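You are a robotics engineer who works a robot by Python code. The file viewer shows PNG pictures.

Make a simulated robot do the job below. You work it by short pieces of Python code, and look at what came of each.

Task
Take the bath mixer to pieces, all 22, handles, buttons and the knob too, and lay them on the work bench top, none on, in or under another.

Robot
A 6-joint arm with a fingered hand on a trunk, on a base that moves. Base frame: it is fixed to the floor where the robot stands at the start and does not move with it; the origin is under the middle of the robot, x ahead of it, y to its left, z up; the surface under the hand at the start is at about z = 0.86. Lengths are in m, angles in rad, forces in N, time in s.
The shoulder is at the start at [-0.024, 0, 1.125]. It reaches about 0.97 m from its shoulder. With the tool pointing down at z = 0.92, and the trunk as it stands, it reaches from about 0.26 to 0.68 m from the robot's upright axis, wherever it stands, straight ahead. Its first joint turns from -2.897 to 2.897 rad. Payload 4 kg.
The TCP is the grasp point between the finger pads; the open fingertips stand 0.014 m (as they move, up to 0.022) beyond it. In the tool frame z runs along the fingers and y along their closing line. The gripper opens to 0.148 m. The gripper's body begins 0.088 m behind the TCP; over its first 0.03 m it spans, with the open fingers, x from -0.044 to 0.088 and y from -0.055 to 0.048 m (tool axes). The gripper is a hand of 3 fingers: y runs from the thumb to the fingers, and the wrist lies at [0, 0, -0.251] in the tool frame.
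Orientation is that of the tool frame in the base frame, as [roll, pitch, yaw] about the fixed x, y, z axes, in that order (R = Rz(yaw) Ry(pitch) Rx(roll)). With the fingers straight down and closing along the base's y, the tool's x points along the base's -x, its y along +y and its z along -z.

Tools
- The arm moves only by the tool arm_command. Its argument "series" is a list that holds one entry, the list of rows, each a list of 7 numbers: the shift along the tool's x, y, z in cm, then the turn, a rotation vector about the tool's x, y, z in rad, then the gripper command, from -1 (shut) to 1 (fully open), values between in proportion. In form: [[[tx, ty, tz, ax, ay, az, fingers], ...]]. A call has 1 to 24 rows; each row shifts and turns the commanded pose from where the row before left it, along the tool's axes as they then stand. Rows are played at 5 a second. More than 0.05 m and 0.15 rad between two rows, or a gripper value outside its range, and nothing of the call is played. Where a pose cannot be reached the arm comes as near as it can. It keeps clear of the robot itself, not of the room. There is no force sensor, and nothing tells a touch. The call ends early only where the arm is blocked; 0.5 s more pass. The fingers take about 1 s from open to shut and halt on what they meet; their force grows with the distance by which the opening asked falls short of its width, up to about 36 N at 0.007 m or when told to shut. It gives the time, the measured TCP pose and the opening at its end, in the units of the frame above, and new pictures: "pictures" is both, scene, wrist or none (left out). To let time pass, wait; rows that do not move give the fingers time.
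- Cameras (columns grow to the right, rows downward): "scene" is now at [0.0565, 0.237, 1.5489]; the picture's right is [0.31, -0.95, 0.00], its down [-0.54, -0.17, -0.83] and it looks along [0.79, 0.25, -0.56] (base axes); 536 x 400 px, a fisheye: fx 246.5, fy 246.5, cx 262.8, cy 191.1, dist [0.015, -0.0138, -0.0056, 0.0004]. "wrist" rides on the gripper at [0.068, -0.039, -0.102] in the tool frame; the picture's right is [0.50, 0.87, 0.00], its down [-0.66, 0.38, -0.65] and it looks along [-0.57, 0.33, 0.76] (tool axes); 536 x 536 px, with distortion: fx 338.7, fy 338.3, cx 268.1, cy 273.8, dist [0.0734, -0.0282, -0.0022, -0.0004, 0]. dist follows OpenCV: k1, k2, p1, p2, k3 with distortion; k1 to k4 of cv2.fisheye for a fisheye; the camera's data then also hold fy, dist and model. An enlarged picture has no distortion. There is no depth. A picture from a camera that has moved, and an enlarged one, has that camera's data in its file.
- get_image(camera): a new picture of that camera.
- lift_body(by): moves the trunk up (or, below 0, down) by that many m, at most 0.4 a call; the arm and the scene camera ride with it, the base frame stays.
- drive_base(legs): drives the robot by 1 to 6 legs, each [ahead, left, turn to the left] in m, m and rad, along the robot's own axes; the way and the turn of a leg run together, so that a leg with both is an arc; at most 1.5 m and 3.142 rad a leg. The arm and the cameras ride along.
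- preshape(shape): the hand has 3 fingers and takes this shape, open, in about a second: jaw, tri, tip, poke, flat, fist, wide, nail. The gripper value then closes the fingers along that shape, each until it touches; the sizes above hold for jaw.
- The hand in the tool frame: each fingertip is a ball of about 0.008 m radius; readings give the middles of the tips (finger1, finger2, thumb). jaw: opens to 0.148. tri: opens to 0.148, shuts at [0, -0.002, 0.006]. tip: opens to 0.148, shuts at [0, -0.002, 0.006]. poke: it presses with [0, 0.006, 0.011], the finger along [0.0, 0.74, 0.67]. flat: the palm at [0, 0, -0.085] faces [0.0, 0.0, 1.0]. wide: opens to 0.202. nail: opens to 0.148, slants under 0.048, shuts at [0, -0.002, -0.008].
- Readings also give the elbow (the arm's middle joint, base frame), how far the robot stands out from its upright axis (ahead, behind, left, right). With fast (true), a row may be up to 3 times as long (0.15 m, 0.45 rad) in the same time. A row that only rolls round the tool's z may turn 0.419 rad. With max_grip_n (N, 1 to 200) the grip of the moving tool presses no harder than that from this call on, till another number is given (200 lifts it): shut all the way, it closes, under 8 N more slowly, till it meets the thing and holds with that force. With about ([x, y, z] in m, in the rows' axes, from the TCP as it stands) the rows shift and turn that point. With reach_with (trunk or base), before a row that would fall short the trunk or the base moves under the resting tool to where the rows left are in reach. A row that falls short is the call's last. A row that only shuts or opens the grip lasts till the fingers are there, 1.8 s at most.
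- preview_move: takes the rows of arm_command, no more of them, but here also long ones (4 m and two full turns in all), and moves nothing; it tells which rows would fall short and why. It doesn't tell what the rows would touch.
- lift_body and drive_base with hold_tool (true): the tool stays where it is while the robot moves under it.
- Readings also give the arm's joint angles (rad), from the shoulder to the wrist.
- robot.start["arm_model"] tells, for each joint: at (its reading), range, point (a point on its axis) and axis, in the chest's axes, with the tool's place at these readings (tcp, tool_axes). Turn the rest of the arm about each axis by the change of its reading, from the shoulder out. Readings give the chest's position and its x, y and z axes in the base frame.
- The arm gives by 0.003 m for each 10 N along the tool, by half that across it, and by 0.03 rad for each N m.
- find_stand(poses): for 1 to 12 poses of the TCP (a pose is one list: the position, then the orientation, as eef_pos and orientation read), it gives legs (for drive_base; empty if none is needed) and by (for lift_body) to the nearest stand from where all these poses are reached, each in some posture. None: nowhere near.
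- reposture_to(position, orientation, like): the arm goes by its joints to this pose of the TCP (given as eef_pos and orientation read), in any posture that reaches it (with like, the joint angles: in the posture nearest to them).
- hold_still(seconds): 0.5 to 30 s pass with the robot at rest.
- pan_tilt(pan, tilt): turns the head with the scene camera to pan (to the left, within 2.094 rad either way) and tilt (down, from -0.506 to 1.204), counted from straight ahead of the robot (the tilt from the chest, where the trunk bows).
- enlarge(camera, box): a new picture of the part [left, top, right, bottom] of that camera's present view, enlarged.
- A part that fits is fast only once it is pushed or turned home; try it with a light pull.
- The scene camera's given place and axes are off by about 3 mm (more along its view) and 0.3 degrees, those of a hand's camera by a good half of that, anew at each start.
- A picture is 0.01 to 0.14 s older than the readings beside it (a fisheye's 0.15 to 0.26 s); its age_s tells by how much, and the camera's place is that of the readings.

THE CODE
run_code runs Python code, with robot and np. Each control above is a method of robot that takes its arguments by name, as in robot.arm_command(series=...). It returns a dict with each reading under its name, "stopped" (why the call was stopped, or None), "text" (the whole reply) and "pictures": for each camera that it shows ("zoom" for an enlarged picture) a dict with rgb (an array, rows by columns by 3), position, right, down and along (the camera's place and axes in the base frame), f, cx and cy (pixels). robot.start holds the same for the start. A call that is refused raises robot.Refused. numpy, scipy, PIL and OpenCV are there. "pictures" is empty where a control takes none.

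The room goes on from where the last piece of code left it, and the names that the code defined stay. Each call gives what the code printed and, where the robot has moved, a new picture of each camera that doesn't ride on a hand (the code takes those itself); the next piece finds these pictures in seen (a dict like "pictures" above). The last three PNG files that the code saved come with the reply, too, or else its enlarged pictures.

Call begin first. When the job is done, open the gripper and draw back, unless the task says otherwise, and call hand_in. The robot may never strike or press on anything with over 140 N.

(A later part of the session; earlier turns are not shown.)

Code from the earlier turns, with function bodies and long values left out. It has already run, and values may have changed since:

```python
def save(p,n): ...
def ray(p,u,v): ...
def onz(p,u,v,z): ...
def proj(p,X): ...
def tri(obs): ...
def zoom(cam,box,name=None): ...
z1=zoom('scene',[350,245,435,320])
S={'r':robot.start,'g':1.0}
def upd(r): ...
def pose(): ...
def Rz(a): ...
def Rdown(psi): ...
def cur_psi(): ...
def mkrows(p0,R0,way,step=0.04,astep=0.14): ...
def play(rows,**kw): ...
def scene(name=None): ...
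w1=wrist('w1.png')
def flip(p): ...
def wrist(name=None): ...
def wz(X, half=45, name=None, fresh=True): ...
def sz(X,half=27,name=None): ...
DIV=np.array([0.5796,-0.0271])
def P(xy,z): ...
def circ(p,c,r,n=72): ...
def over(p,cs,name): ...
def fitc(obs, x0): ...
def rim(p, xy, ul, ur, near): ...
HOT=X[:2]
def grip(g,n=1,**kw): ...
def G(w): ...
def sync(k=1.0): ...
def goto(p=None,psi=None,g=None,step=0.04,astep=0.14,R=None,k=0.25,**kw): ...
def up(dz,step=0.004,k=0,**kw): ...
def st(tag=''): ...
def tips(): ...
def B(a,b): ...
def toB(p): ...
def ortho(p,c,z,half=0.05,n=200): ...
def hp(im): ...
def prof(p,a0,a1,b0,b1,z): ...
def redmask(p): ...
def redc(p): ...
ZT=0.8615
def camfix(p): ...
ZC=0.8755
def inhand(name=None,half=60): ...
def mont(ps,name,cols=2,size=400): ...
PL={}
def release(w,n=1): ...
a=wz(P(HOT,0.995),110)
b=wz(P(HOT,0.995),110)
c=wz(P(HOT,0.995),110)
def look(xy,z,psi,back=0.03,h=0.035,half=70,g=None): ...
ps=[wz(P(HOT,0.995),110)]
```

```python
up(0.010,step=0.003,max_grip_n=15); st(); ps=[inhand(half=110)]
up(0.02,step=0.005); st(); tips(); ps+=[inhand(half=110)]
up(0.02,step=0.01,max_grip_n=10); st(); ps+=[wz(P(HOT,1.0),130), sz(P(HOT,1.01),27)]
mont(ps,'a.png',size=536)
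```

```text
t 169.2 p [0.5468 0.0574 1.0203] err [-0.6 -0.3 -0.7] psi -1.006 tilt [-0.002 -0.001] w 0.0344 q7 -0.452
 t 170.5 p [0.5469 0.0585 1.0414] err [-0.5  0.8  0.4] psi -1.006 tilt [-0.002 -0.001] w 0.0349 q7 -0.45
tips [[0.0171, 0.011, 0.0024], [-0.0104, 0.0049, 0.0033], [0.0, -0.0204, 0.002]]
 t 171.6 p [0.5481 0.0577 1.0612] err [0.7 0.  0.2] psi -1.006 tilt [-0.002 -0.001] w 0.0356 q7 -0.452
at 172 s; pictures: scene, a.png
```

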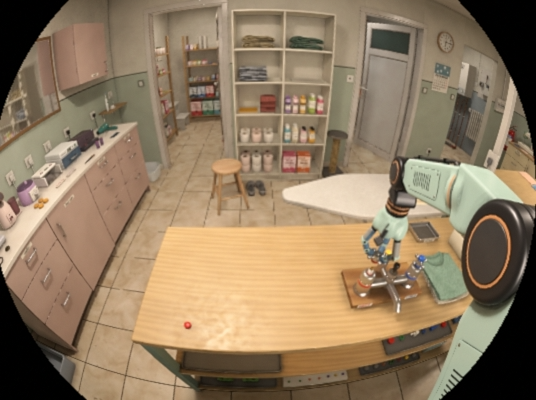

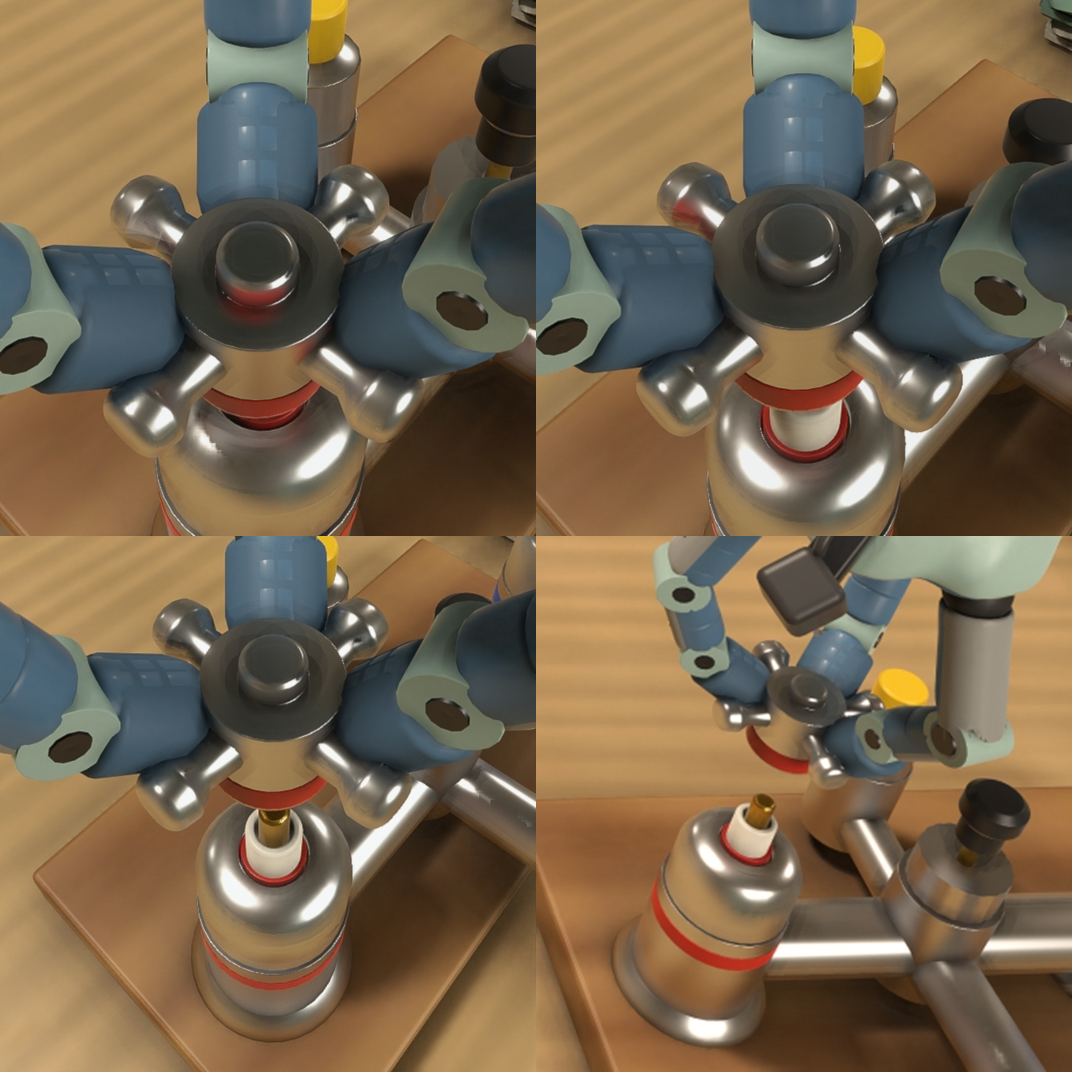

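```python
p,R=pose(); print(p)
q=ps[2]; print(rim(q,p[:2],(201,155),(346,155),(272,205)), rim(q,p[:2],(210,222),(337,222),(272,274)))
def carry(ab,zs=1.06,psi=None,zlow=0.95):
    g=S['goal']
    if g[2]<zs: goto(P(g,zs),step=0.02)
    mid=B(0.52,0.0) if ab[1]>0.05 else None
    if mid is not None:
        p0,R0=S['cp'],S['cR']
        goto(P(B(*ab)*0.0+mid,max(zs,g[2])),psi=psi,step=0.035)
        goto(P(B(*ab),zlow),step=0.035)
    else:
        goto(P(B(*ab),max(zs,g[2])),psi=psi,step=0.035); goto(P(B(*ab),zlow),step=0.03)
def setdown(ab,hang,w,name,press=0.0005,lift=0.05):
    z=max(ZT+hang-press,ZC)
    goto(P(B(*ab),z+0.008),step=0.02); goto(P(B(*ab),z),step=0.003,k=0); st('down')
    a=inhand(half=110)
    release(w); b=inhand(half=110)
    up(lift,step=0.012); PL[name]=ab
    c=wz(P(B(*ab),ZT+0.01),110)
    return [a,b,c]
carry((0.44,0.335),zlow=0.91); st(); inhand('a.png',110)
```

```text
[0.5481 0.0577 1.0612]
{'d': np.float64(0.0278), 'z': np.float64(1.0544), 'off': np.float64(0.0016)} {'d': np.float64(0.0279), 'z': np.float64(1.0269), 'off': np.float64(0.0018)}
 t 175.6 p [0.3101 0.4577 0.9113] err [ 0.2 -0.3  1. ] psi -1.006 tilt [-0.001 -0.004] w 0.0298 q7 0.485
at 176 s; pictures: scene, a.png
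```

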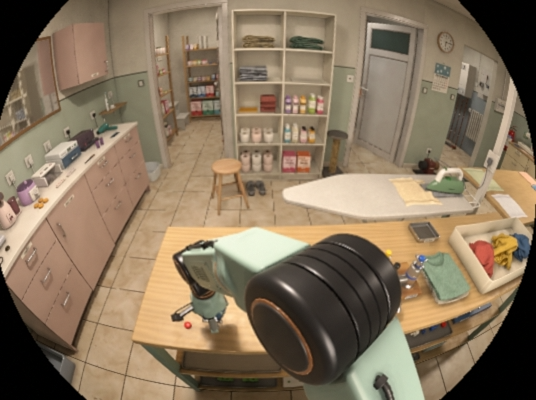

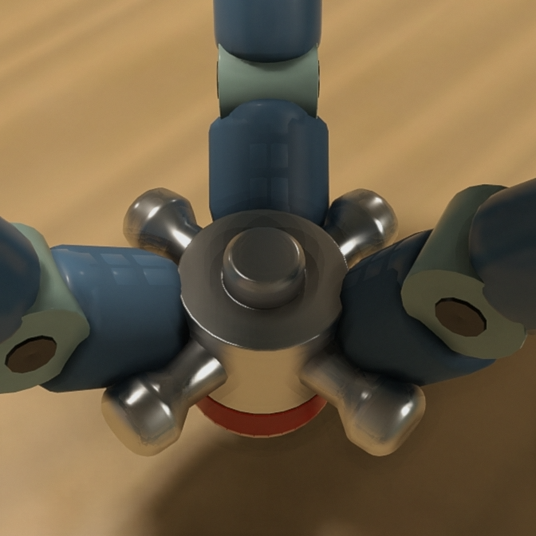

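```python
def circle_known(p,d,ul,ur,near):
    # centre of a level circle of known diameter d from left/right extremes and nearest point
    o,dl=ray(p,*ul); _,dr=ray(p,*ur); _,dn=ray(p,*near)
    al,ar=np.arctan2(dl[1],dl[0]),np.arctan2(dr[1],dr[0]); da=np.angle(np.exp(1j*(al-ar)))
    am=ar+da/2; D=(d/2)/np.sin(abs(da)/2)
    xy=o[:2]+D*np.array([np.cos(am),np.sin(am)])
    z=o[2]+dn[2]/np.hypot(dn[0],dn[1])*(D-d/2)
    return np.array([xy[0],xy[1],z])
q=inhand(half=110); p,R=pose()
ct=circle_known(q,0.025,(178,281),(349,281),(263,351)); print(ct-p)
print(rim(q,ct[:2],(188,370),(338,370),(261,437)),p); tips()
```

```text
[-0.0072  0.0047  0.0019]
{'d': np.float64(0.0254), 'z': np.float64(0.8868), 'off': np.float64(0.0001)} [0.3101 0.4577 0.9113]
tips [[0.0167, 0.0108, 0.0029], [-0.0105, 0.0049, 0.0048], [-0.0004, -0.0213, 0.0026]]
at 176 s; pictures: 290_zoom.png
```

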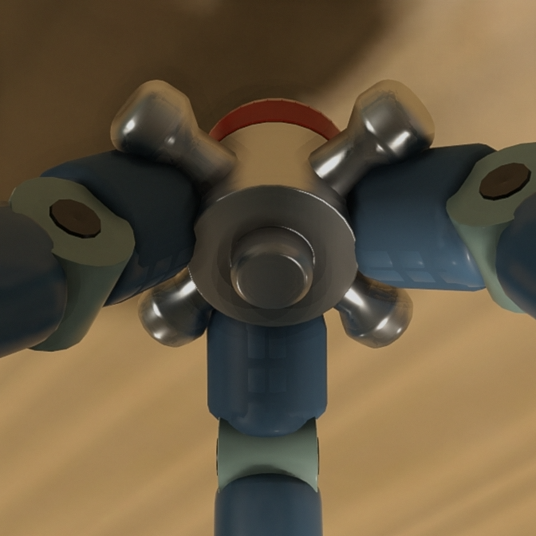

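```python
ps=setdown((0.44,0.335),0.0232,0.08,'hot handle')
goto(P(B(0.44,0.335),0.97)); goto(P(B(0.5,0.05),1.07),psi=-0.6); 
ps.append(look(HOT,0.985,-0.2,h=0.05,half=60)); a1=ps[-1]
a2=look(HOT,0.985,-1.77,h=0.05,half=60)
mont(ps[:3],'a.png'); mont([a1,a2],'b.png',size=536)
```

```text
down t 176.9 p [0.3111 0.4588 0.8867] err [1.3 0.7 2.5] psi -1.006 tilt [-0.001 -0.   ] w 0.0293 q7 0.485
at 186 s; pictures: scene, a.png, b.png
```

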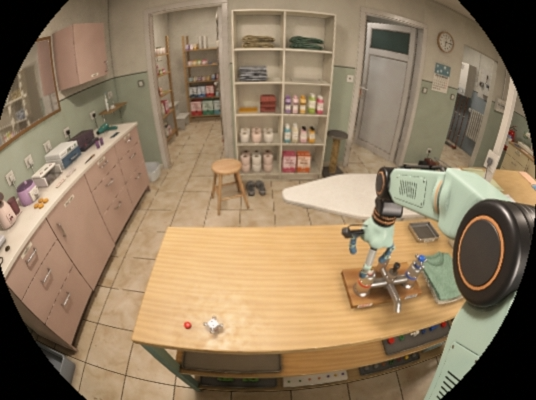

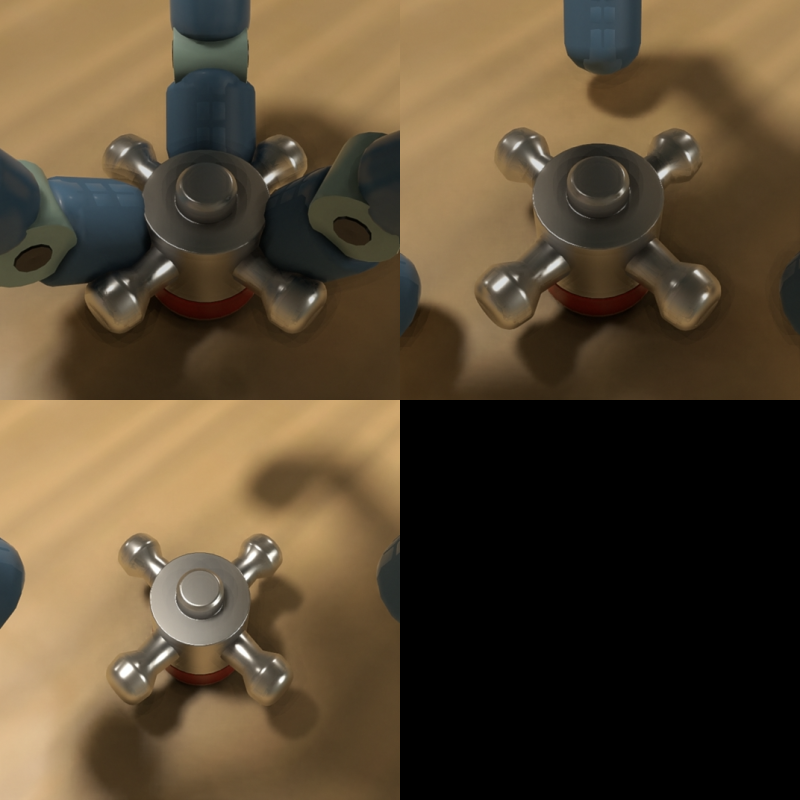

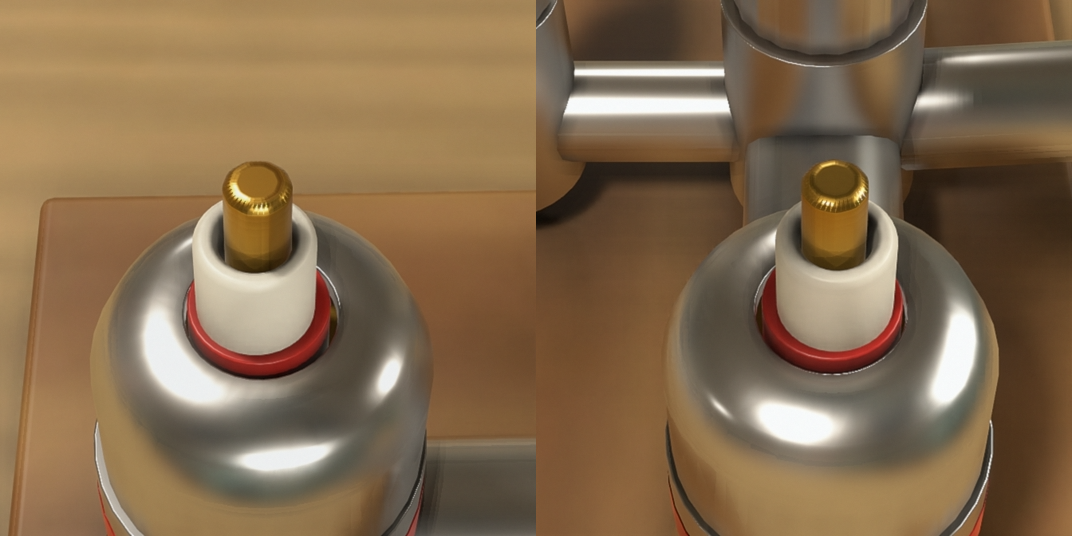

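```python
X,e=tri([(a1,257,181),(a2,299,179)]); print('spindle top',X,e); 
print('spindle',rim(a1,X[:2],(223,190),(291,190),(257,213)))
print('sleeve top',rim(a1,X[:2],(192,245),(317,245),(255,290)),rim(a2,X[:2],(240,240),(361,240),(301,285)))
print('sleeve bot',rim(a1,X[:2],(197,305),(316,305),(257,355)))
print('collar',rim(a1,X[:2],(187,312),(331,312),(259,372)))
print('shroud',rim(a1,X[:2],(90,360),(433,360),(262,500)),rim(a2,X[:2],(130,350),(463,350),(296,490)))
```

```text
spindle top [0.544  0.0583 1.0052] [0.0008, 0.0008]
spindle {'d': np.float64(0.0075), 'z': np.float64(1.0054), 'off': np.float64(0.0005)}
sleeve top {'d': np.float64(0.0145), 'z': np.float64(0.9957), 'off': np.float64(0.0002)} {'d': np.float64(0.0143), 'z': np.float64(0.9936), 'off': np.float64(0.0008)}
sleeve bot {'d': np.float64(0.0145), 'z': np.float64(0.9821), 'off': np.float64(0.0004)}
collar {'d': np.float64(0.0177), 'z': np.float64(0.9808), 'off': np.float64(0.0007)}
shroud {'d': np.float64(0.0431), 'z': np.float64(0.9733), 'off': np.float64(0.001)} {'d': np.float64(0.0426), 'z': np.float64(0.9712), 'off': np.float64(0.0006)}
at 186 s; pictures: none, as the robot has not moved
```

```python
print(S['r']['robot x, y, heading'],S['r']['chest position'])
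goto(P(B(0.5,0.12),1.10),psi=-0.2)
goto([0.45,-0.07,1.16],psi=-0.2,g=1); w2=wrist()
z1b=zoom('scene',[350,245,435,320]); print(z1b['position'],z1['position'],z1b['along'],z1['along'])
o1=ortho(flip(w1),DIV,0.88,0.16,536); o2=ortho(w2,DIV,0.88,0.16,536)
save(np.vstack([np.hstack([o1,o2]),np.hstack([(o1//2+o2//2),z1['rgb']//2+z1b['rgb']//2])]),'a.png')
```

```text
[0.0021, -0.0013, -0.004] [-0.0545, -0.0005, 1.1302]
[0.0564 0.237  1.5489] [0.0565 0.237  1.5489] [ 0.7861  0.2531 -0.5639] [ 0.7861  0.2531 -0.564 ]
at 191 s; pictures: scene, a.png
```

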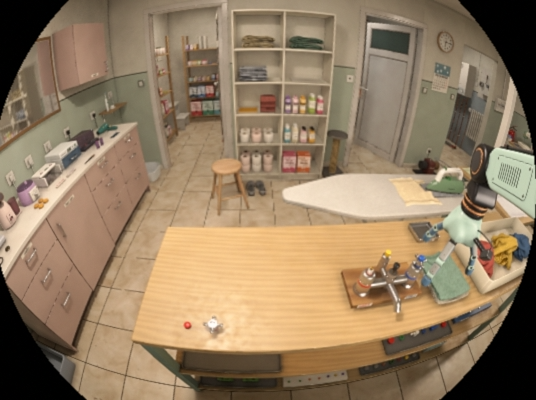

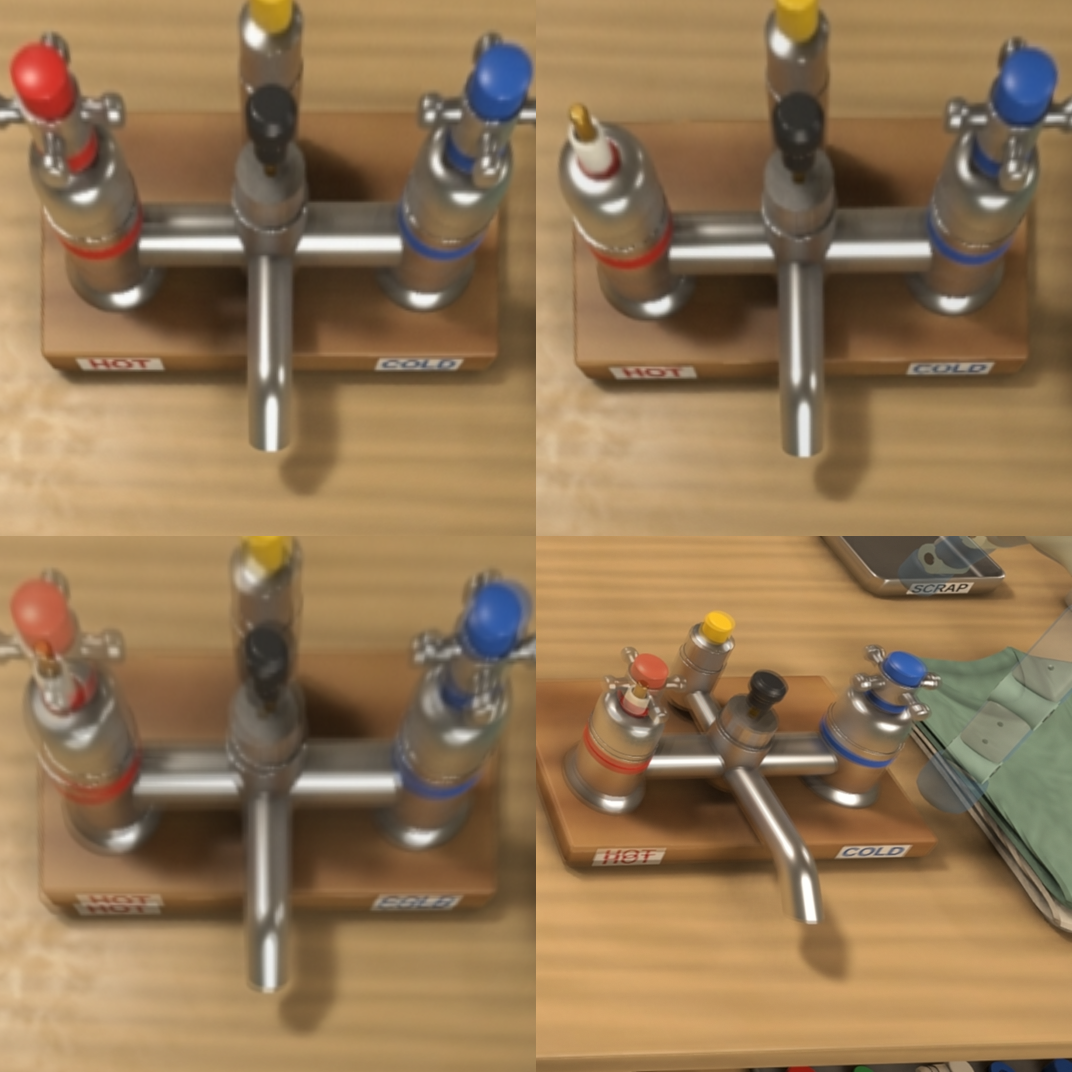

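```python
HOT=X[:2].copy()
goto(P(HOT,1.06),psi=-0.2,g=G(0.034)); goto(P(HOT,1.02)); goto(P(HOT,0.9975),step=0.006); st()
ps=[wz(P(HOT,0.99),80)]
grip(-1,1,max_grip_n=8); grip(-1,1); st(); tips(); ps.append(wz(P(HOT,0.99),80))
up(0.005,step=0.002); st(); ps.append(wz(P(HOT,0.99),80))
mont(ps,'a.png',size=536)
```

```text
 t 195.0 p [0.5447 0.0576 0.9975] err [ 0.6 -0.5  0. ] psi -0.205 tilt [ 0.001 -0.001] w 0.0343 q7 -1.251
 t 197.3 p [0.5437 0.0572 0.9995] err [-0.4 -0.9  2. ] psi -0.203 tilt [ 0.003 -0.001] w 0.0095 q7 -1.25
tips [[0.0106, 0.0061, 0.006], [-0.0111, 0.0062, 0.0052], [-0.0009, -0.0134, 0.0065]]
 t 198.4 p [0.5431 0.0585 1.0021] err [-0.9  0.2 -0.4] psi -0.203 tilt [ 0.003 -0.001] w 0.0075 q7 -1.251
at 198 s; pictures: scene, a.png
```

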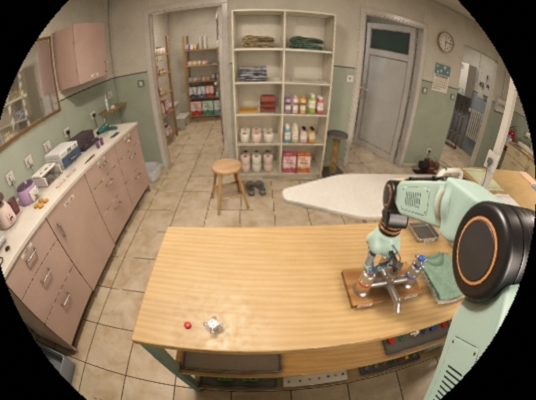

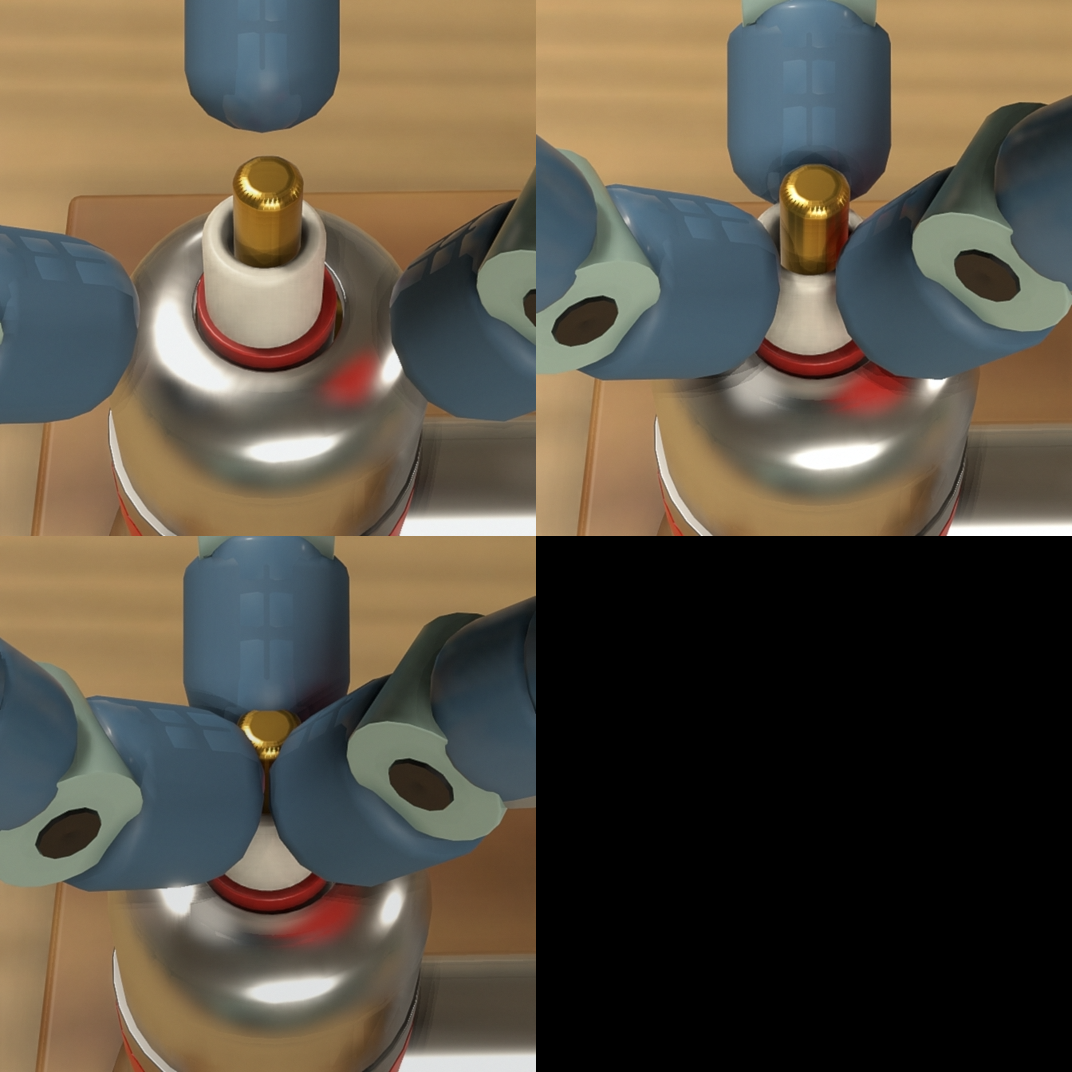

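```python
release(0.062); goto(P(HOT,0.968),step=0.008); st()
ps=[wz(P(HOT,0.97),110)]
grip(-1,1,max_grip_n=10); grip(-1,1); st(); tips(); ps.append(wz(P(HOT,0.97),110))
up(0.004,step=0.002); st(); ps.append(wz(P(HOT,0.97),110))
mont(ps,'a.png',size=536)
```

```text
t 201.2 p [0.5427 0.0579 0.9679] err [-0.9 -0.3 -0.1] psi -0.203 tilt [ 0.003 -0.001] w 0.0609 q7 -1.251
 t 202.9 p [0.5428 0.0581 0.9674] err [-0.8 -0.1 -0.6] psi -0.203 tilt [ 0.003 -0.001] w 0.0428 q7 -1.251
tips [[0.0226, 0.0132, 0.0058], [-0.024, 0.0135, 0.0061], [0.0014, -0.0288, 0.0051]]
 t 204.0 p [0.5447 0.0588 0.9703] err [ 0.7  0.5 -1.7] psi -0.203 tilt [ 0.003 -0.001] w 0.0428 q7 -1.25
at 204 s; pictures: scene, a.png
```

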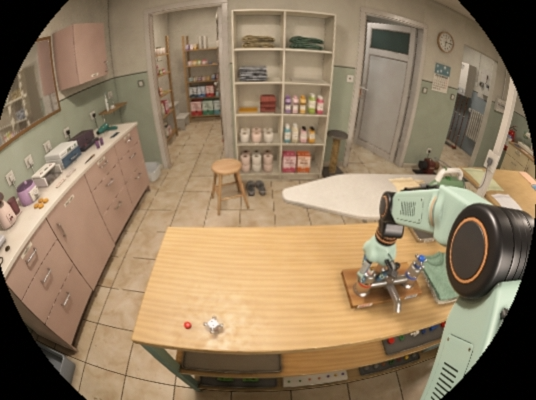

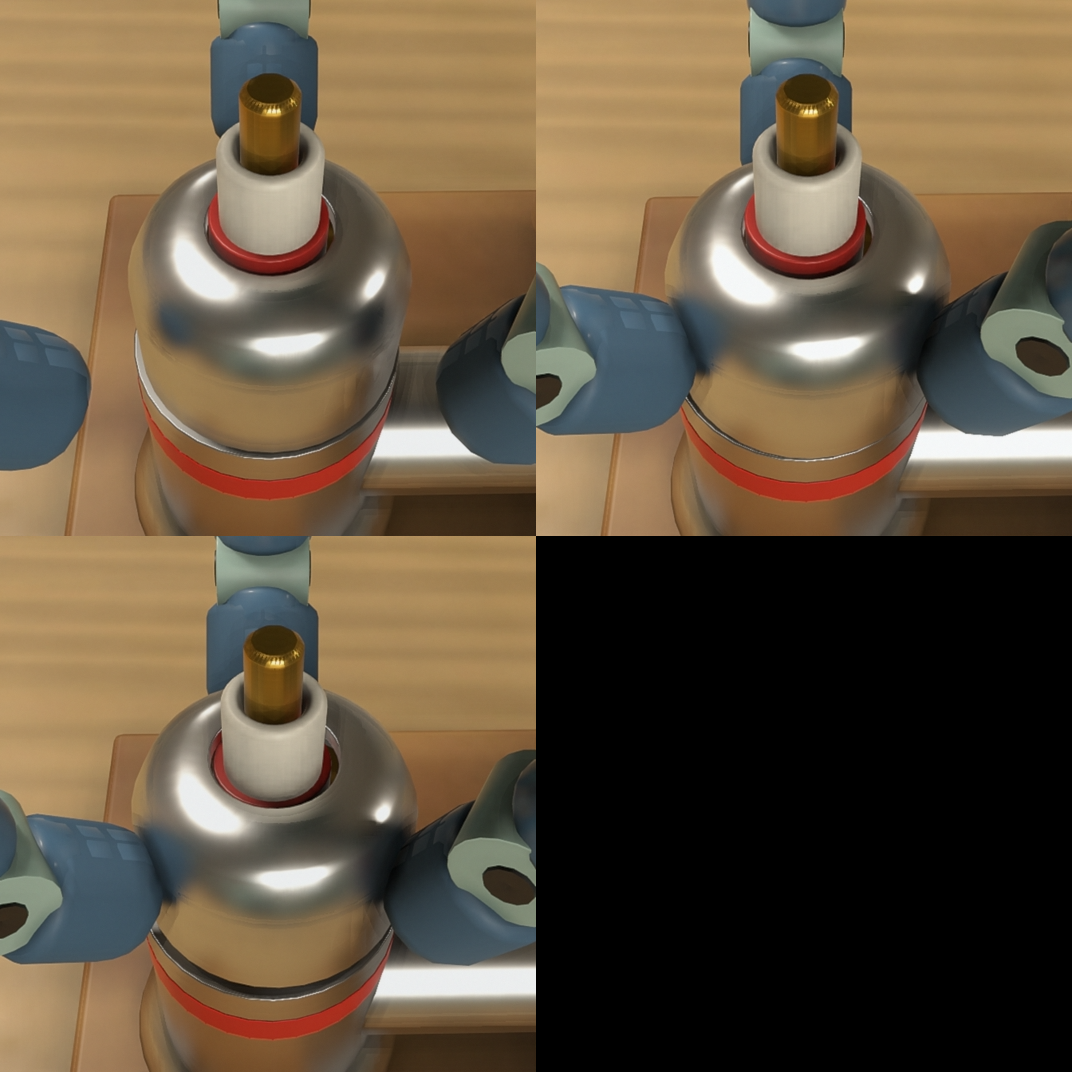

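```python
up(0.012,step=0.004,max_grip_n=7); st(); ps=[inhand(half=120)]
up(0.016,step=0.005); st(); ps.append(inhand(half=120))
up(0.045,step=0.008); st(); ps.append(wz(P(HOT,1.0),140)); ps.append(sz(P(HOT,1.0),27))
mont(ps,'a.png',size=536)
```

```text
t 205.1 p [0.5437 0.0573 0.9835] err [-0.3 -1.  -0.5] psi -0.203 tilt [ 0.003 -0.001] w 0.0428 q7 -1.251
 t 206.3 p [0.5442 0.059  0.9992] err [ 0.2  0.7 -0.8] psi -0.203 tilt [ 0.003 -0.001] w 0.0424 q7 -1.251
 t 207.9 p [0.5442 0.0596 1.046 ] err [0.2 1.3 1. ] psi -0.203 tilt [ 0.003 -0.001] w 0.0424 q7 -1.253
at 208 s; pictures: scene, a.png
```

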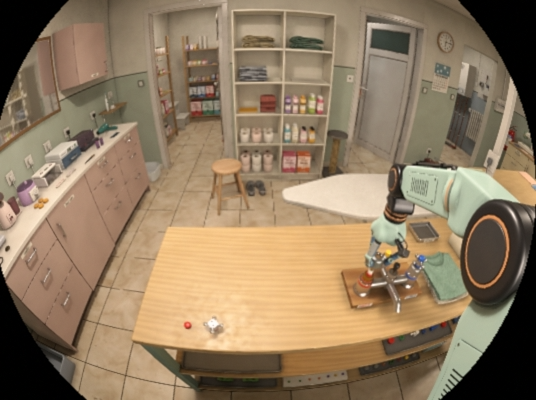

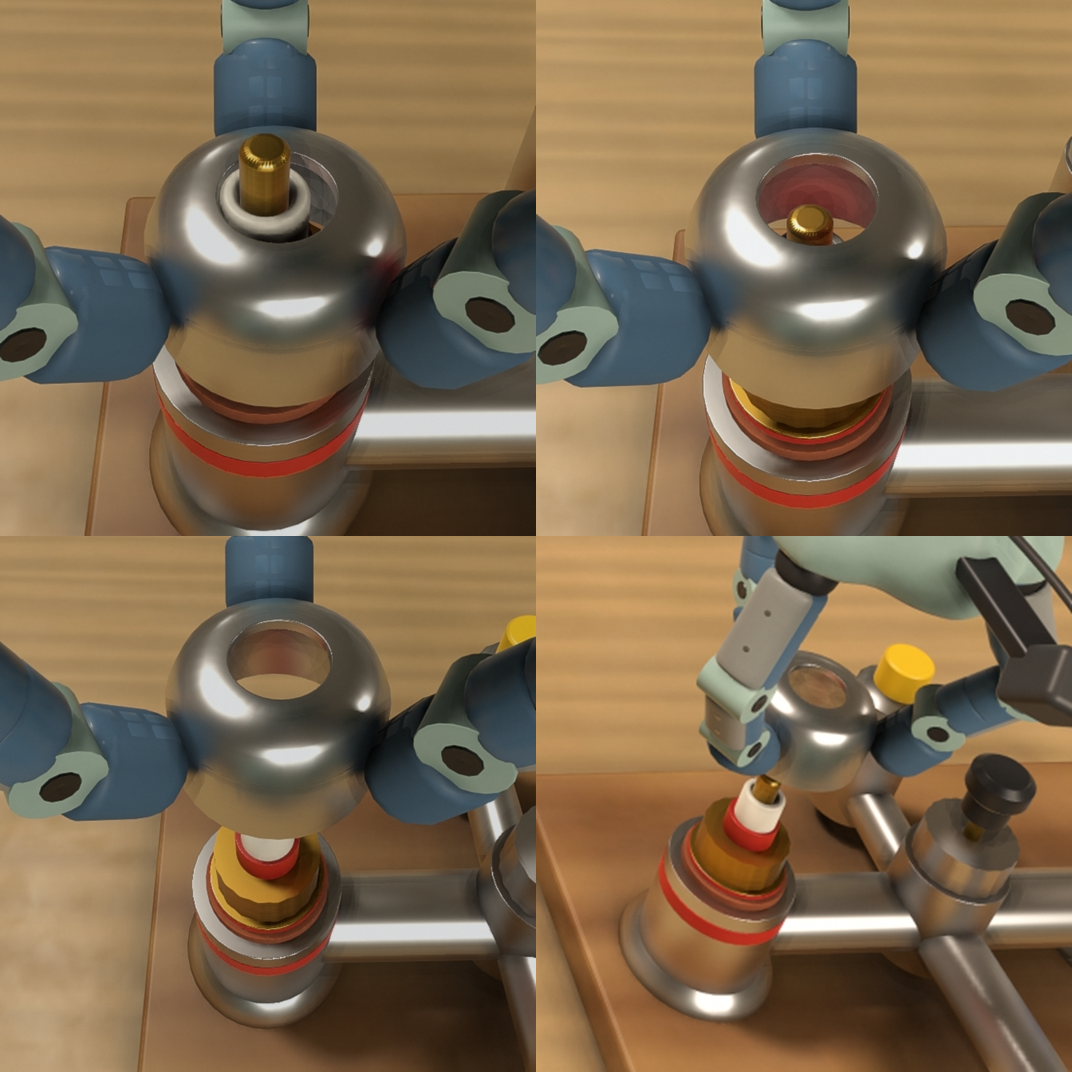

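```python
carry((0.44,0.255),zlow=0.91); ps=setdown((0.44,0.255),0.018,0.06,'hot shroud',lift=0.06)
def back(ab=None,psi=-0.6,z=1.07):
    g=S['goal']
    if g[2]<0.97: goto(P(g,0.97))
    goto(P(B(0.5,0.03),z),psi=psi)
back()
a1=look(HOT,0.97,-0.2,back=0.05,h=0.05,half=65,g=G(0.09))
a2=look(HOT,0.97,-1.77,back=0.05,h=0.05,half=65)
mont(ps[:3],'a.png',cols=3,size=300); mont([a1,a2],'b.png',size=536)
```

```text
down t 213.6 p [0.3358 0.3829 0.8816] err [0.4 0.6 2.6] psi -0.204 tilt [-0.     0.004] w 0.0426 q7 -0.435
at 223 s; pictures: scene, a.png, b.png
```

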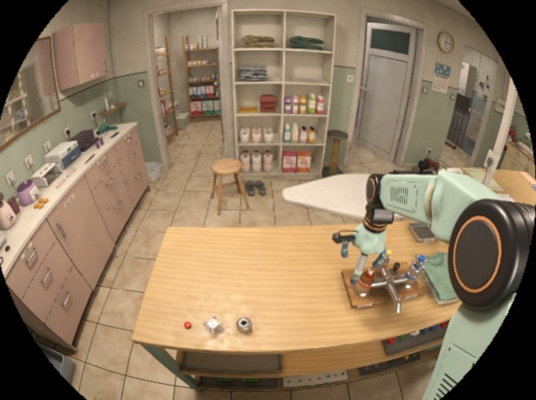

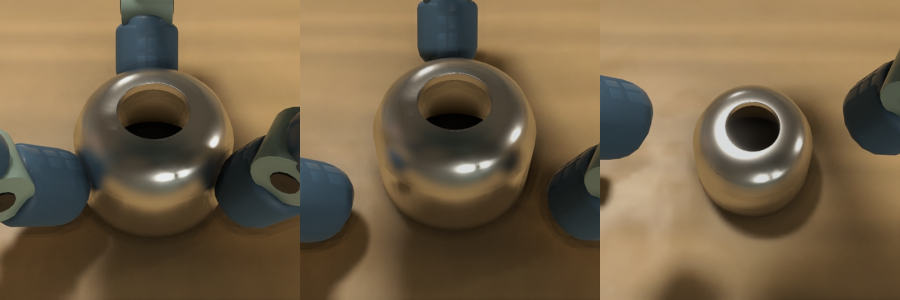

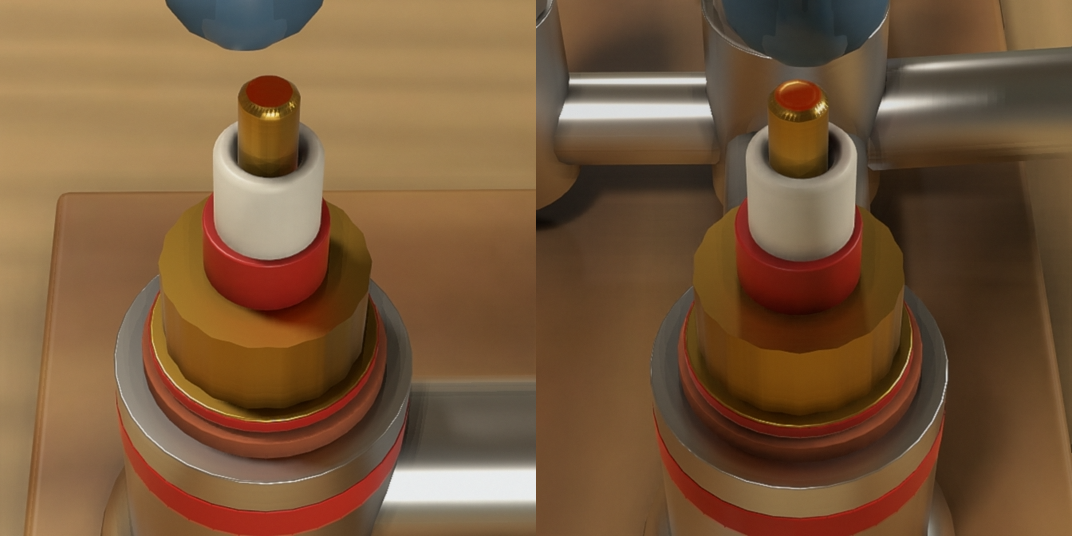

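```python
X,e=tri([(a1,269,93),(a2,263,97)]); print('spindle top',X,e); HOT=X[:2].copy()
for n,A,Bq in [('sleeve top',[(213,155),(325,155),(269,196)],[(210,158),(321,158),(265,199)]),
 ('sleeve bot',[(214,220),(322,220),(268,259)],[(211,222),(319,222),(265,262)]),
 ('ring top',[(203,222),(330,222),(266,267)],[(199,224),(327,224),(263,270)]),
 ('ring bot',[(206,262),(327,262),(266,310)],[(203,265),(324,265),(263,313)]),
 ('head top',[(159,268),(372,268),(265,347)],[(157,270),(368,270),(263,351)]),
 ('head bot',[(165,328),(366,328),(265,409)],[(163,332),(364,332),(263,415)]),
 ('flange top',[(151,328),(380,328),(265,421)],[(149,332),(378,332),(263,426)]),
 ('washer top',[(143,342),(387,342),(265,445)],[(143,348),(386,348),(263,449)]),
 ('washer bot',[(145,355),(385,355),(265,459)],[(145,360),(384,360),(263,461)]),
 ('body top',[(115,355),(412,355),(265,483)],[(114,360),(412,360),(263,488)])]:
    r1,r2=rim(a1,HOT,*A),rim(a2,HOT,*Bq); print(n,[float(r1[k]) for k in r1],[float(r2[k]) for k in r2])
```

```text
spindle top [0.5445 0.0585 1.0034] [0.0001, 0.0001]
sleeve top [0.0145, 0.9923, 0.0001] [0.0145, 0.9926, 0.0002]
sleeve bot [0.0148, 0.9799, 0.0002] [0.0148, 0.9804, 0.0001]
ring top [0.0174, 0.9798, -0.0] [0.0176, 0.9804, -0.0002]
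ring bot [0.0171, 0.9702, 0.0001] [0.0172, 0.9709, -0.0001]
head top [0.0302, 0.9705, -0.0] [0.03, 0.9707, -0.0003]
head bot [0.03, 0.9553, 0.0002] [0.0302, 0.9554, -0.0002]
flange top [0.0341, 0.9554, 0.0002] [0.0343, 0.9557, -0.0002]
washer top [0.0368, 0.9511, 0.0001] [0.0369, 0.9517, -0.0]
washer bot [0.0366, 0.9472, 0.0002] [0.0367, 0.9483, -0.0001]
body top [0.0451, 0.9476, -0.0001] [0.0454, 0.9481, -0.0003]
at 223 s; pictures: none, as the robot has not moved
```

```python
def approach(xy,z,w,psi=-0.2,above=0.03):
    goto(P(xy,max(S['goal'][2],z+above)),psi=psi,g=G(w))
    if S['goal'][2]>z+above+0.005: goto(P(xy,z+above),step=0.02)
    goto(P(xy,z+0.004),step=0.008); goto(P(xy,z),step=0.002); st('at')
def close(n): 
    grip(-1,1,max_grip_n=n); grip(-1,1); st('closed'); tips()
approach(HOT,0.992,0.032); ps=[wz(P(HOT,0.985),80)]
close(8); ps.append(wz(P(HOT,0.985),80))
up(0.005,step=0.002); st(); ps.append(wz(P(HOT,0.985),80))
mont(ps,'a.png',cols=3)
```

```text
at t 227.2 p [0.544  0.0579 0.9913] err [-0.4 -0.4 -0.5] psi -0.204 tilt [-0.     0.005] w 0.0313 q7 -1.255
closed t 229.1 p [0.5435 0.0588 0.991 ] err [-0.9  0.5 -0.8] psi -0.204 tilt [0.002 0.002] w 0.0085 q7 -1.257
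tips [[0.0119, 0.0062, 0.0062], [-0.0115, 0.0065, 0.0068], [-0.0003, -0.0126, 0.0076]]
 t 230.1 p [0.5446 0.0584 0.9958] err [ 0.1 -0.1 -1.2] psi -0.204 tilt [-0.002  0.003] w 0.0086 q7 -1.257
at 230 s; pictures: scene, a.png
```

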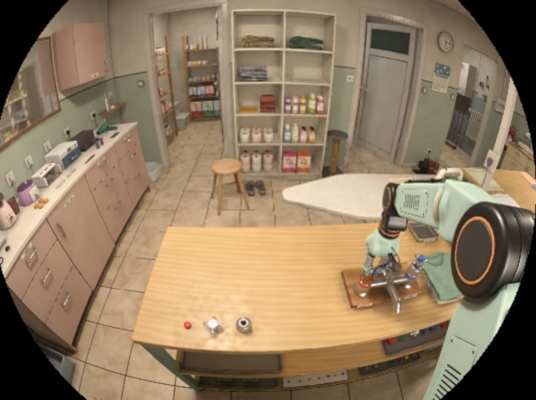

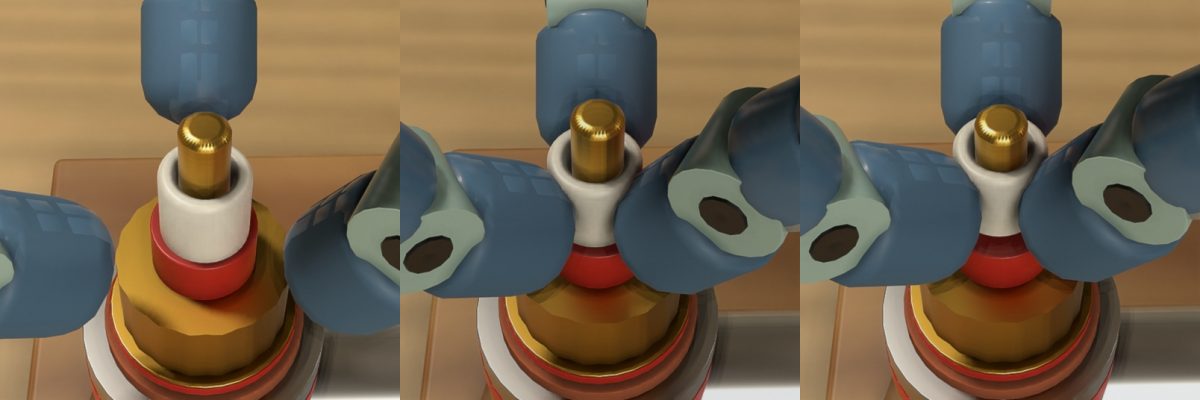

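```python
up(0.01,step=0.004,max_grip_n=4); st(); ps=[wz(P(HOT,0.985),80)]
up(0.025,step=0.006); st(); ps.append(wz(P(HOT,0.995),90)); ps.append(sz(P(HOT,1.0),27))
mont(ps,'a.png',cols=3)
```

```text
t 231.2 p [0.5447 0.0581 1.0046] err [ 0.2 -0.4 -2.4] psi -0.204 tilt [-0.     0.003] w 0.0068 q7 -1.255
 t 232.6 p [0.546  0.0576 1.0311] err [ 1.5 -0.9 -0.9] psi -0.202 tilt [0.002 0.004] w 0.007 q7 -1.258
at 233 s; pictures: scene, a.png
```

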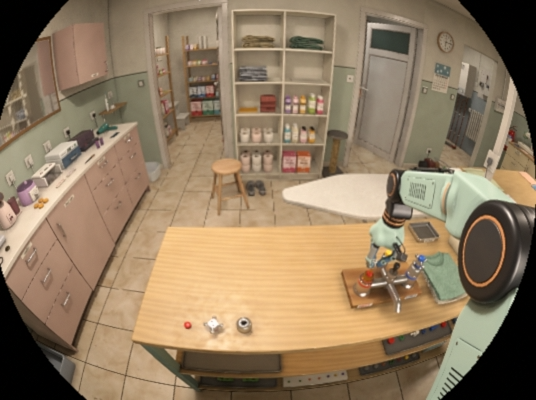

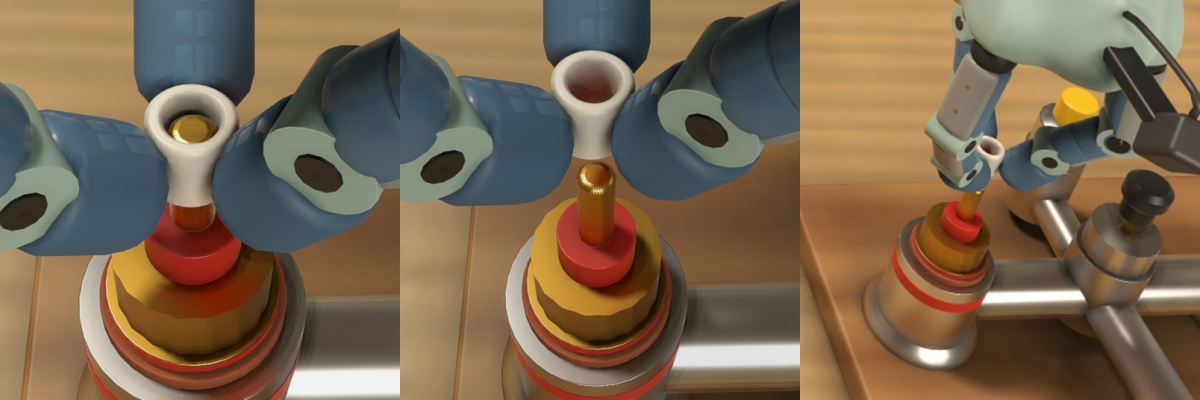

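```python
carry((0.51,0.40),zlow=0.90); ps=setdown((0.51,0.40),0.011,0.03,'hot sleeve',lift=0.04)
back()
approach(HOT,0.9845,0.034); ps.append(wz(P(HOT,0.975),80))
close(8); ps.append(wz(P(HOT,0.975),80))
up(0.004,step=0.002); st(); ps.append(wz(P(HOT,0.975),80))
mont(ps,'a.png',cols=3)
```

```text
down t 239.4 p [0.3541 0.5425 0.8753] err [-1.3  0.5 -0.2] psi -0.195 tilt [ 0.002 -0.002] w 0.0091 q7 -0.347
at t 249.4 p [0.5452 0.059  0.984 ] err [ 0.5  0.4 -0.4] psi -0.199 tilt [0.001 0.001] w 0.033 q7 -1.26
closed t 251.1 p [0.5447 0.0581 0.985 ] err [ 0.  -0.5  0.6] psi -0.196 tilt [-0.001 -0.   ] w 0.0116 q7 -1.26
tips [[0.0121, 0.0074, 0.0061], [-0.0125, 0.0069, 0.0066], [-0.0005, -0.0149, 0.0055]]
 t 252.2 p [0.5443 0.0579 0.9896] err [-0.2 -0.6  1.1] psi -0.196 tilt [0.001 0.   ] w 0.0104 q7 -1.262
at 252 s; pictures: scene, a.png
```

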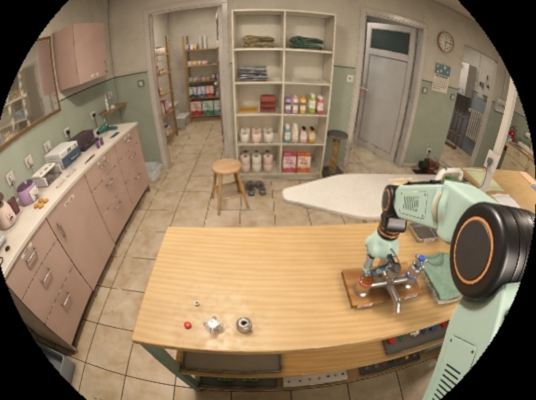

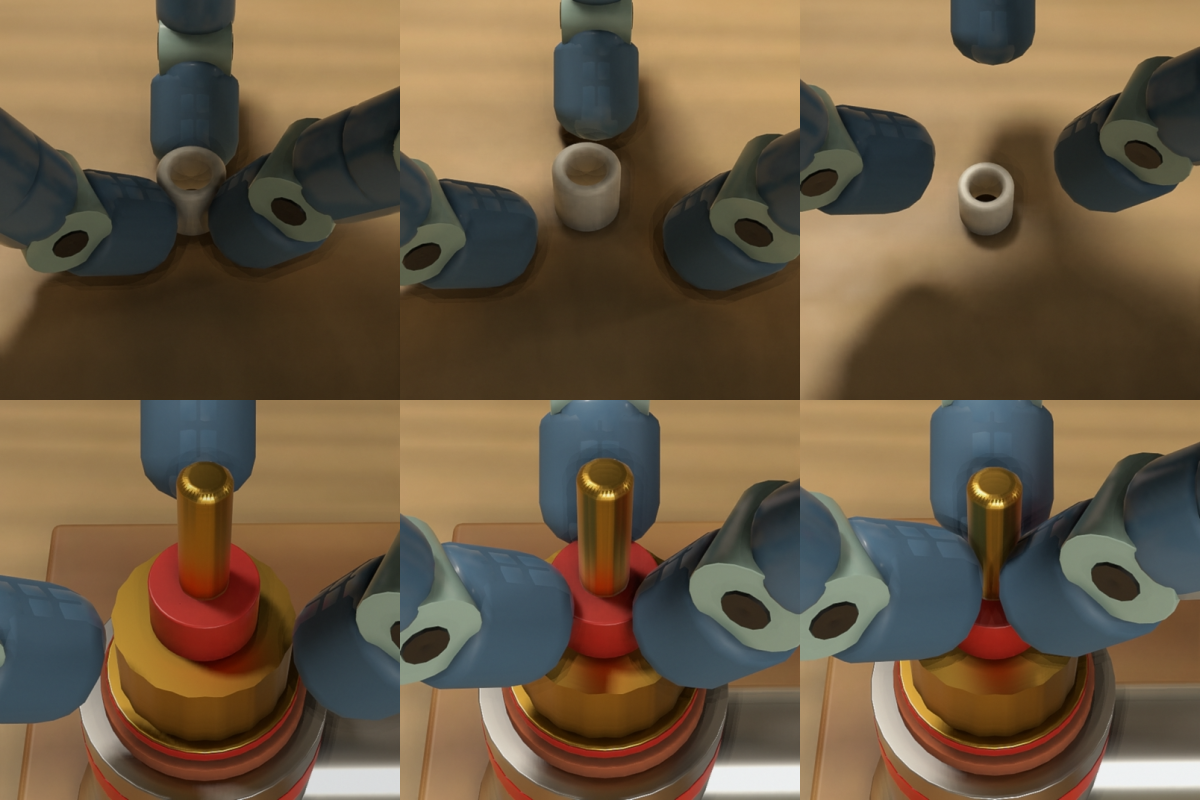

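```python
release(0.046); w=wrist()
p,R=pose()
def fplane(w,u,v,off=0.011):
    p,R=pose(); o,d=ray(w,u,v); o=R.T@(o-p); d=R.T@d
    e=np.array([0.866,0.5,0]); n=np.array([0.5,-0.866,0])
    s=(off-n@o)/(n@d); X=o+s*d; return X@e,X[2]
save(w,'w.png')
print('cal',fplane(w,62,288),fplane(w,148,337))
goto(P(HOT,1.02),step=0.01); goto(psi=-4.2)
approach(HOT,0.970,0.046,psi=-4.2); ps=[wz(P(HOT,0.965),80)]
close(25); ps.append(wz(P(HOT,0.965),80))
goto(psi=-3.9,astep=0.1,k=0); st(); ps.append(wz(P(HOT,0.965),80)); tips()
mont(ps,'a.png',cols=3,size=536)
```

```text
cal (np.float64(0.055008690160766364), np.float64(-0.047710020370460966)) (np.float64(0.04577015165580643), np.float64(-0.019188563042845136))
at t 264.3 p [0.5439 0.0575 0.9697] err [-0.4 -0.7 -0.2] psi -4.203 tilt [-0.     0.003] w 0.0472 q7 2.744
closed t 266.7 p [0.5436 0.0577 0.9695] err [-0.7 -0.5 -0.4] psi -4.203 tilt [0.003 0.003] w 0.0273 q7 2.744
tips [[0.0178, 0.01, 0.0048], [-0.0167, 0.0093, 0.005], [0.0005, -0.0192, 0.0052]]
 t 268.0 p [0.5452 0.0563 0.9698] err [ 0.9 -1.9 -0.1] psi -3.911 tilt [ 0.    -0.004] w 0.0272 q7 2.457
tips [[0.0144, 0.0123, 0.0049], [-0.0201, 0.0073, 0.0062], [0.0005, -0.0192, 0.0052]]
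at 268 s; pictures: scene, w.png, a.png
```

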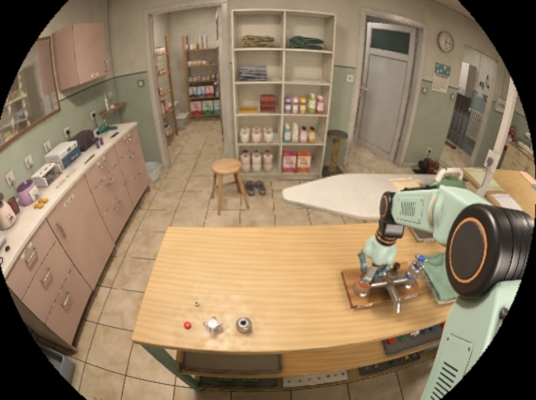

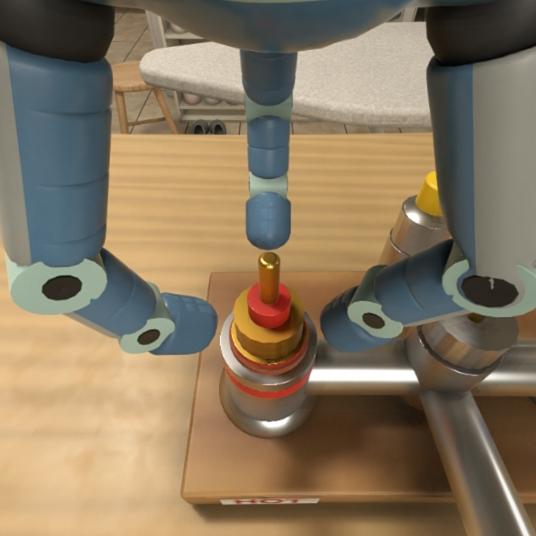

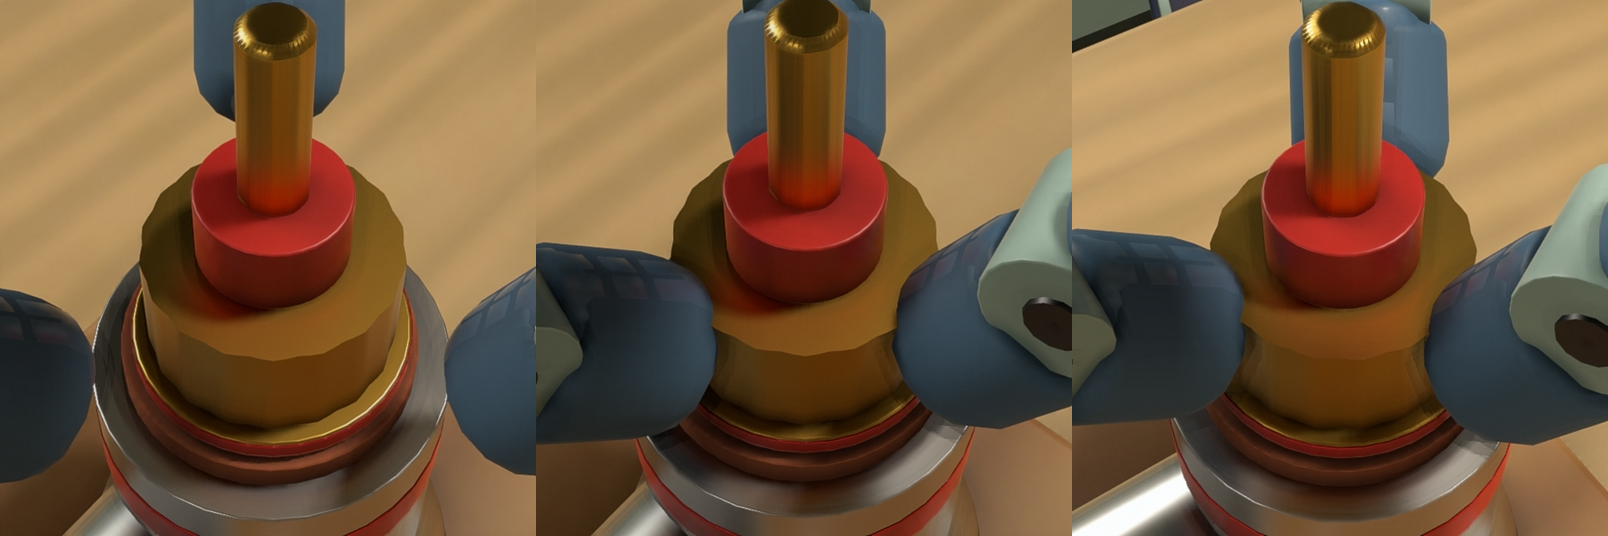

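```python
def twist():
    t=np.array(S['r']['fingertips']); return np.round([np.arctan2(t[0,1],t[0,0])-0.5236,np.arctan2(t[1,1],t[1,0])-2.618,np.arctan2(t[2,1],t[2,0])+1.5708],2)
ps=[]
for a in [-3.8,-3.7,-3.6,-3.5,-3.4,-3.3]:
    goto(psi=a,astep=0.1,k=0); st(); print('   twist',twist()); ps.append(wz(P(HOT,0.963),70))
mont(ps,'a.png',cols=3,size=450)
```

```text
t 268.9 p [0.5441 0.0593 0.9702] err [-0.2  1.1  0.3] psi -3.803 tilt [-0.005 -0.   ] w 0.0268 q7 2.346
   twist [-0.22 -0.22  0.03]
 t 269.6 p [0.5443 0.0591 0.9701] err [-0.   0.9  0.2] psi -3.699 tilt [ 0.001 -0.002] w 0.0269 q7 2.244
   twist [-0.13 -0.21  0.03]
 t 270.4 p [0.5445 0.0582 0.9697] err [ 0.2 -0.  -0.2] psi -3.598 tilt [ 0.001 -0.005] w 0.0269 q7 2.147
   twist [-0.03 -0.01  0.03]
 t 271.0 p [0.5447 0.0579 0.9698] err [ 0.4 -0.3 -0.1] psi -3.503 tilt [-0.    -0.007] w 0.0269 q7 2.053
   twist [ 0.01 -0.01  0.03]
 t 271.7 p [0.5448 0.058  0.9698] err [ 0.5 -0.2 -0.1] psi -3.398 tilt [ 0.001 -0.009] w 0.0269 q7 1.953
   twist [ 0.01 -0.01  0.03]
 t 272.3 p [0.545  0.058  0.9697] err [ 0.7 -0.2 -0.2] psi -3.302 tilt [-0.003 -0.005] w 0.0269 q7 1.848
   twist [-0.04 -0.01  0.03]
at 272 s; pictures: scene, a.png
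```

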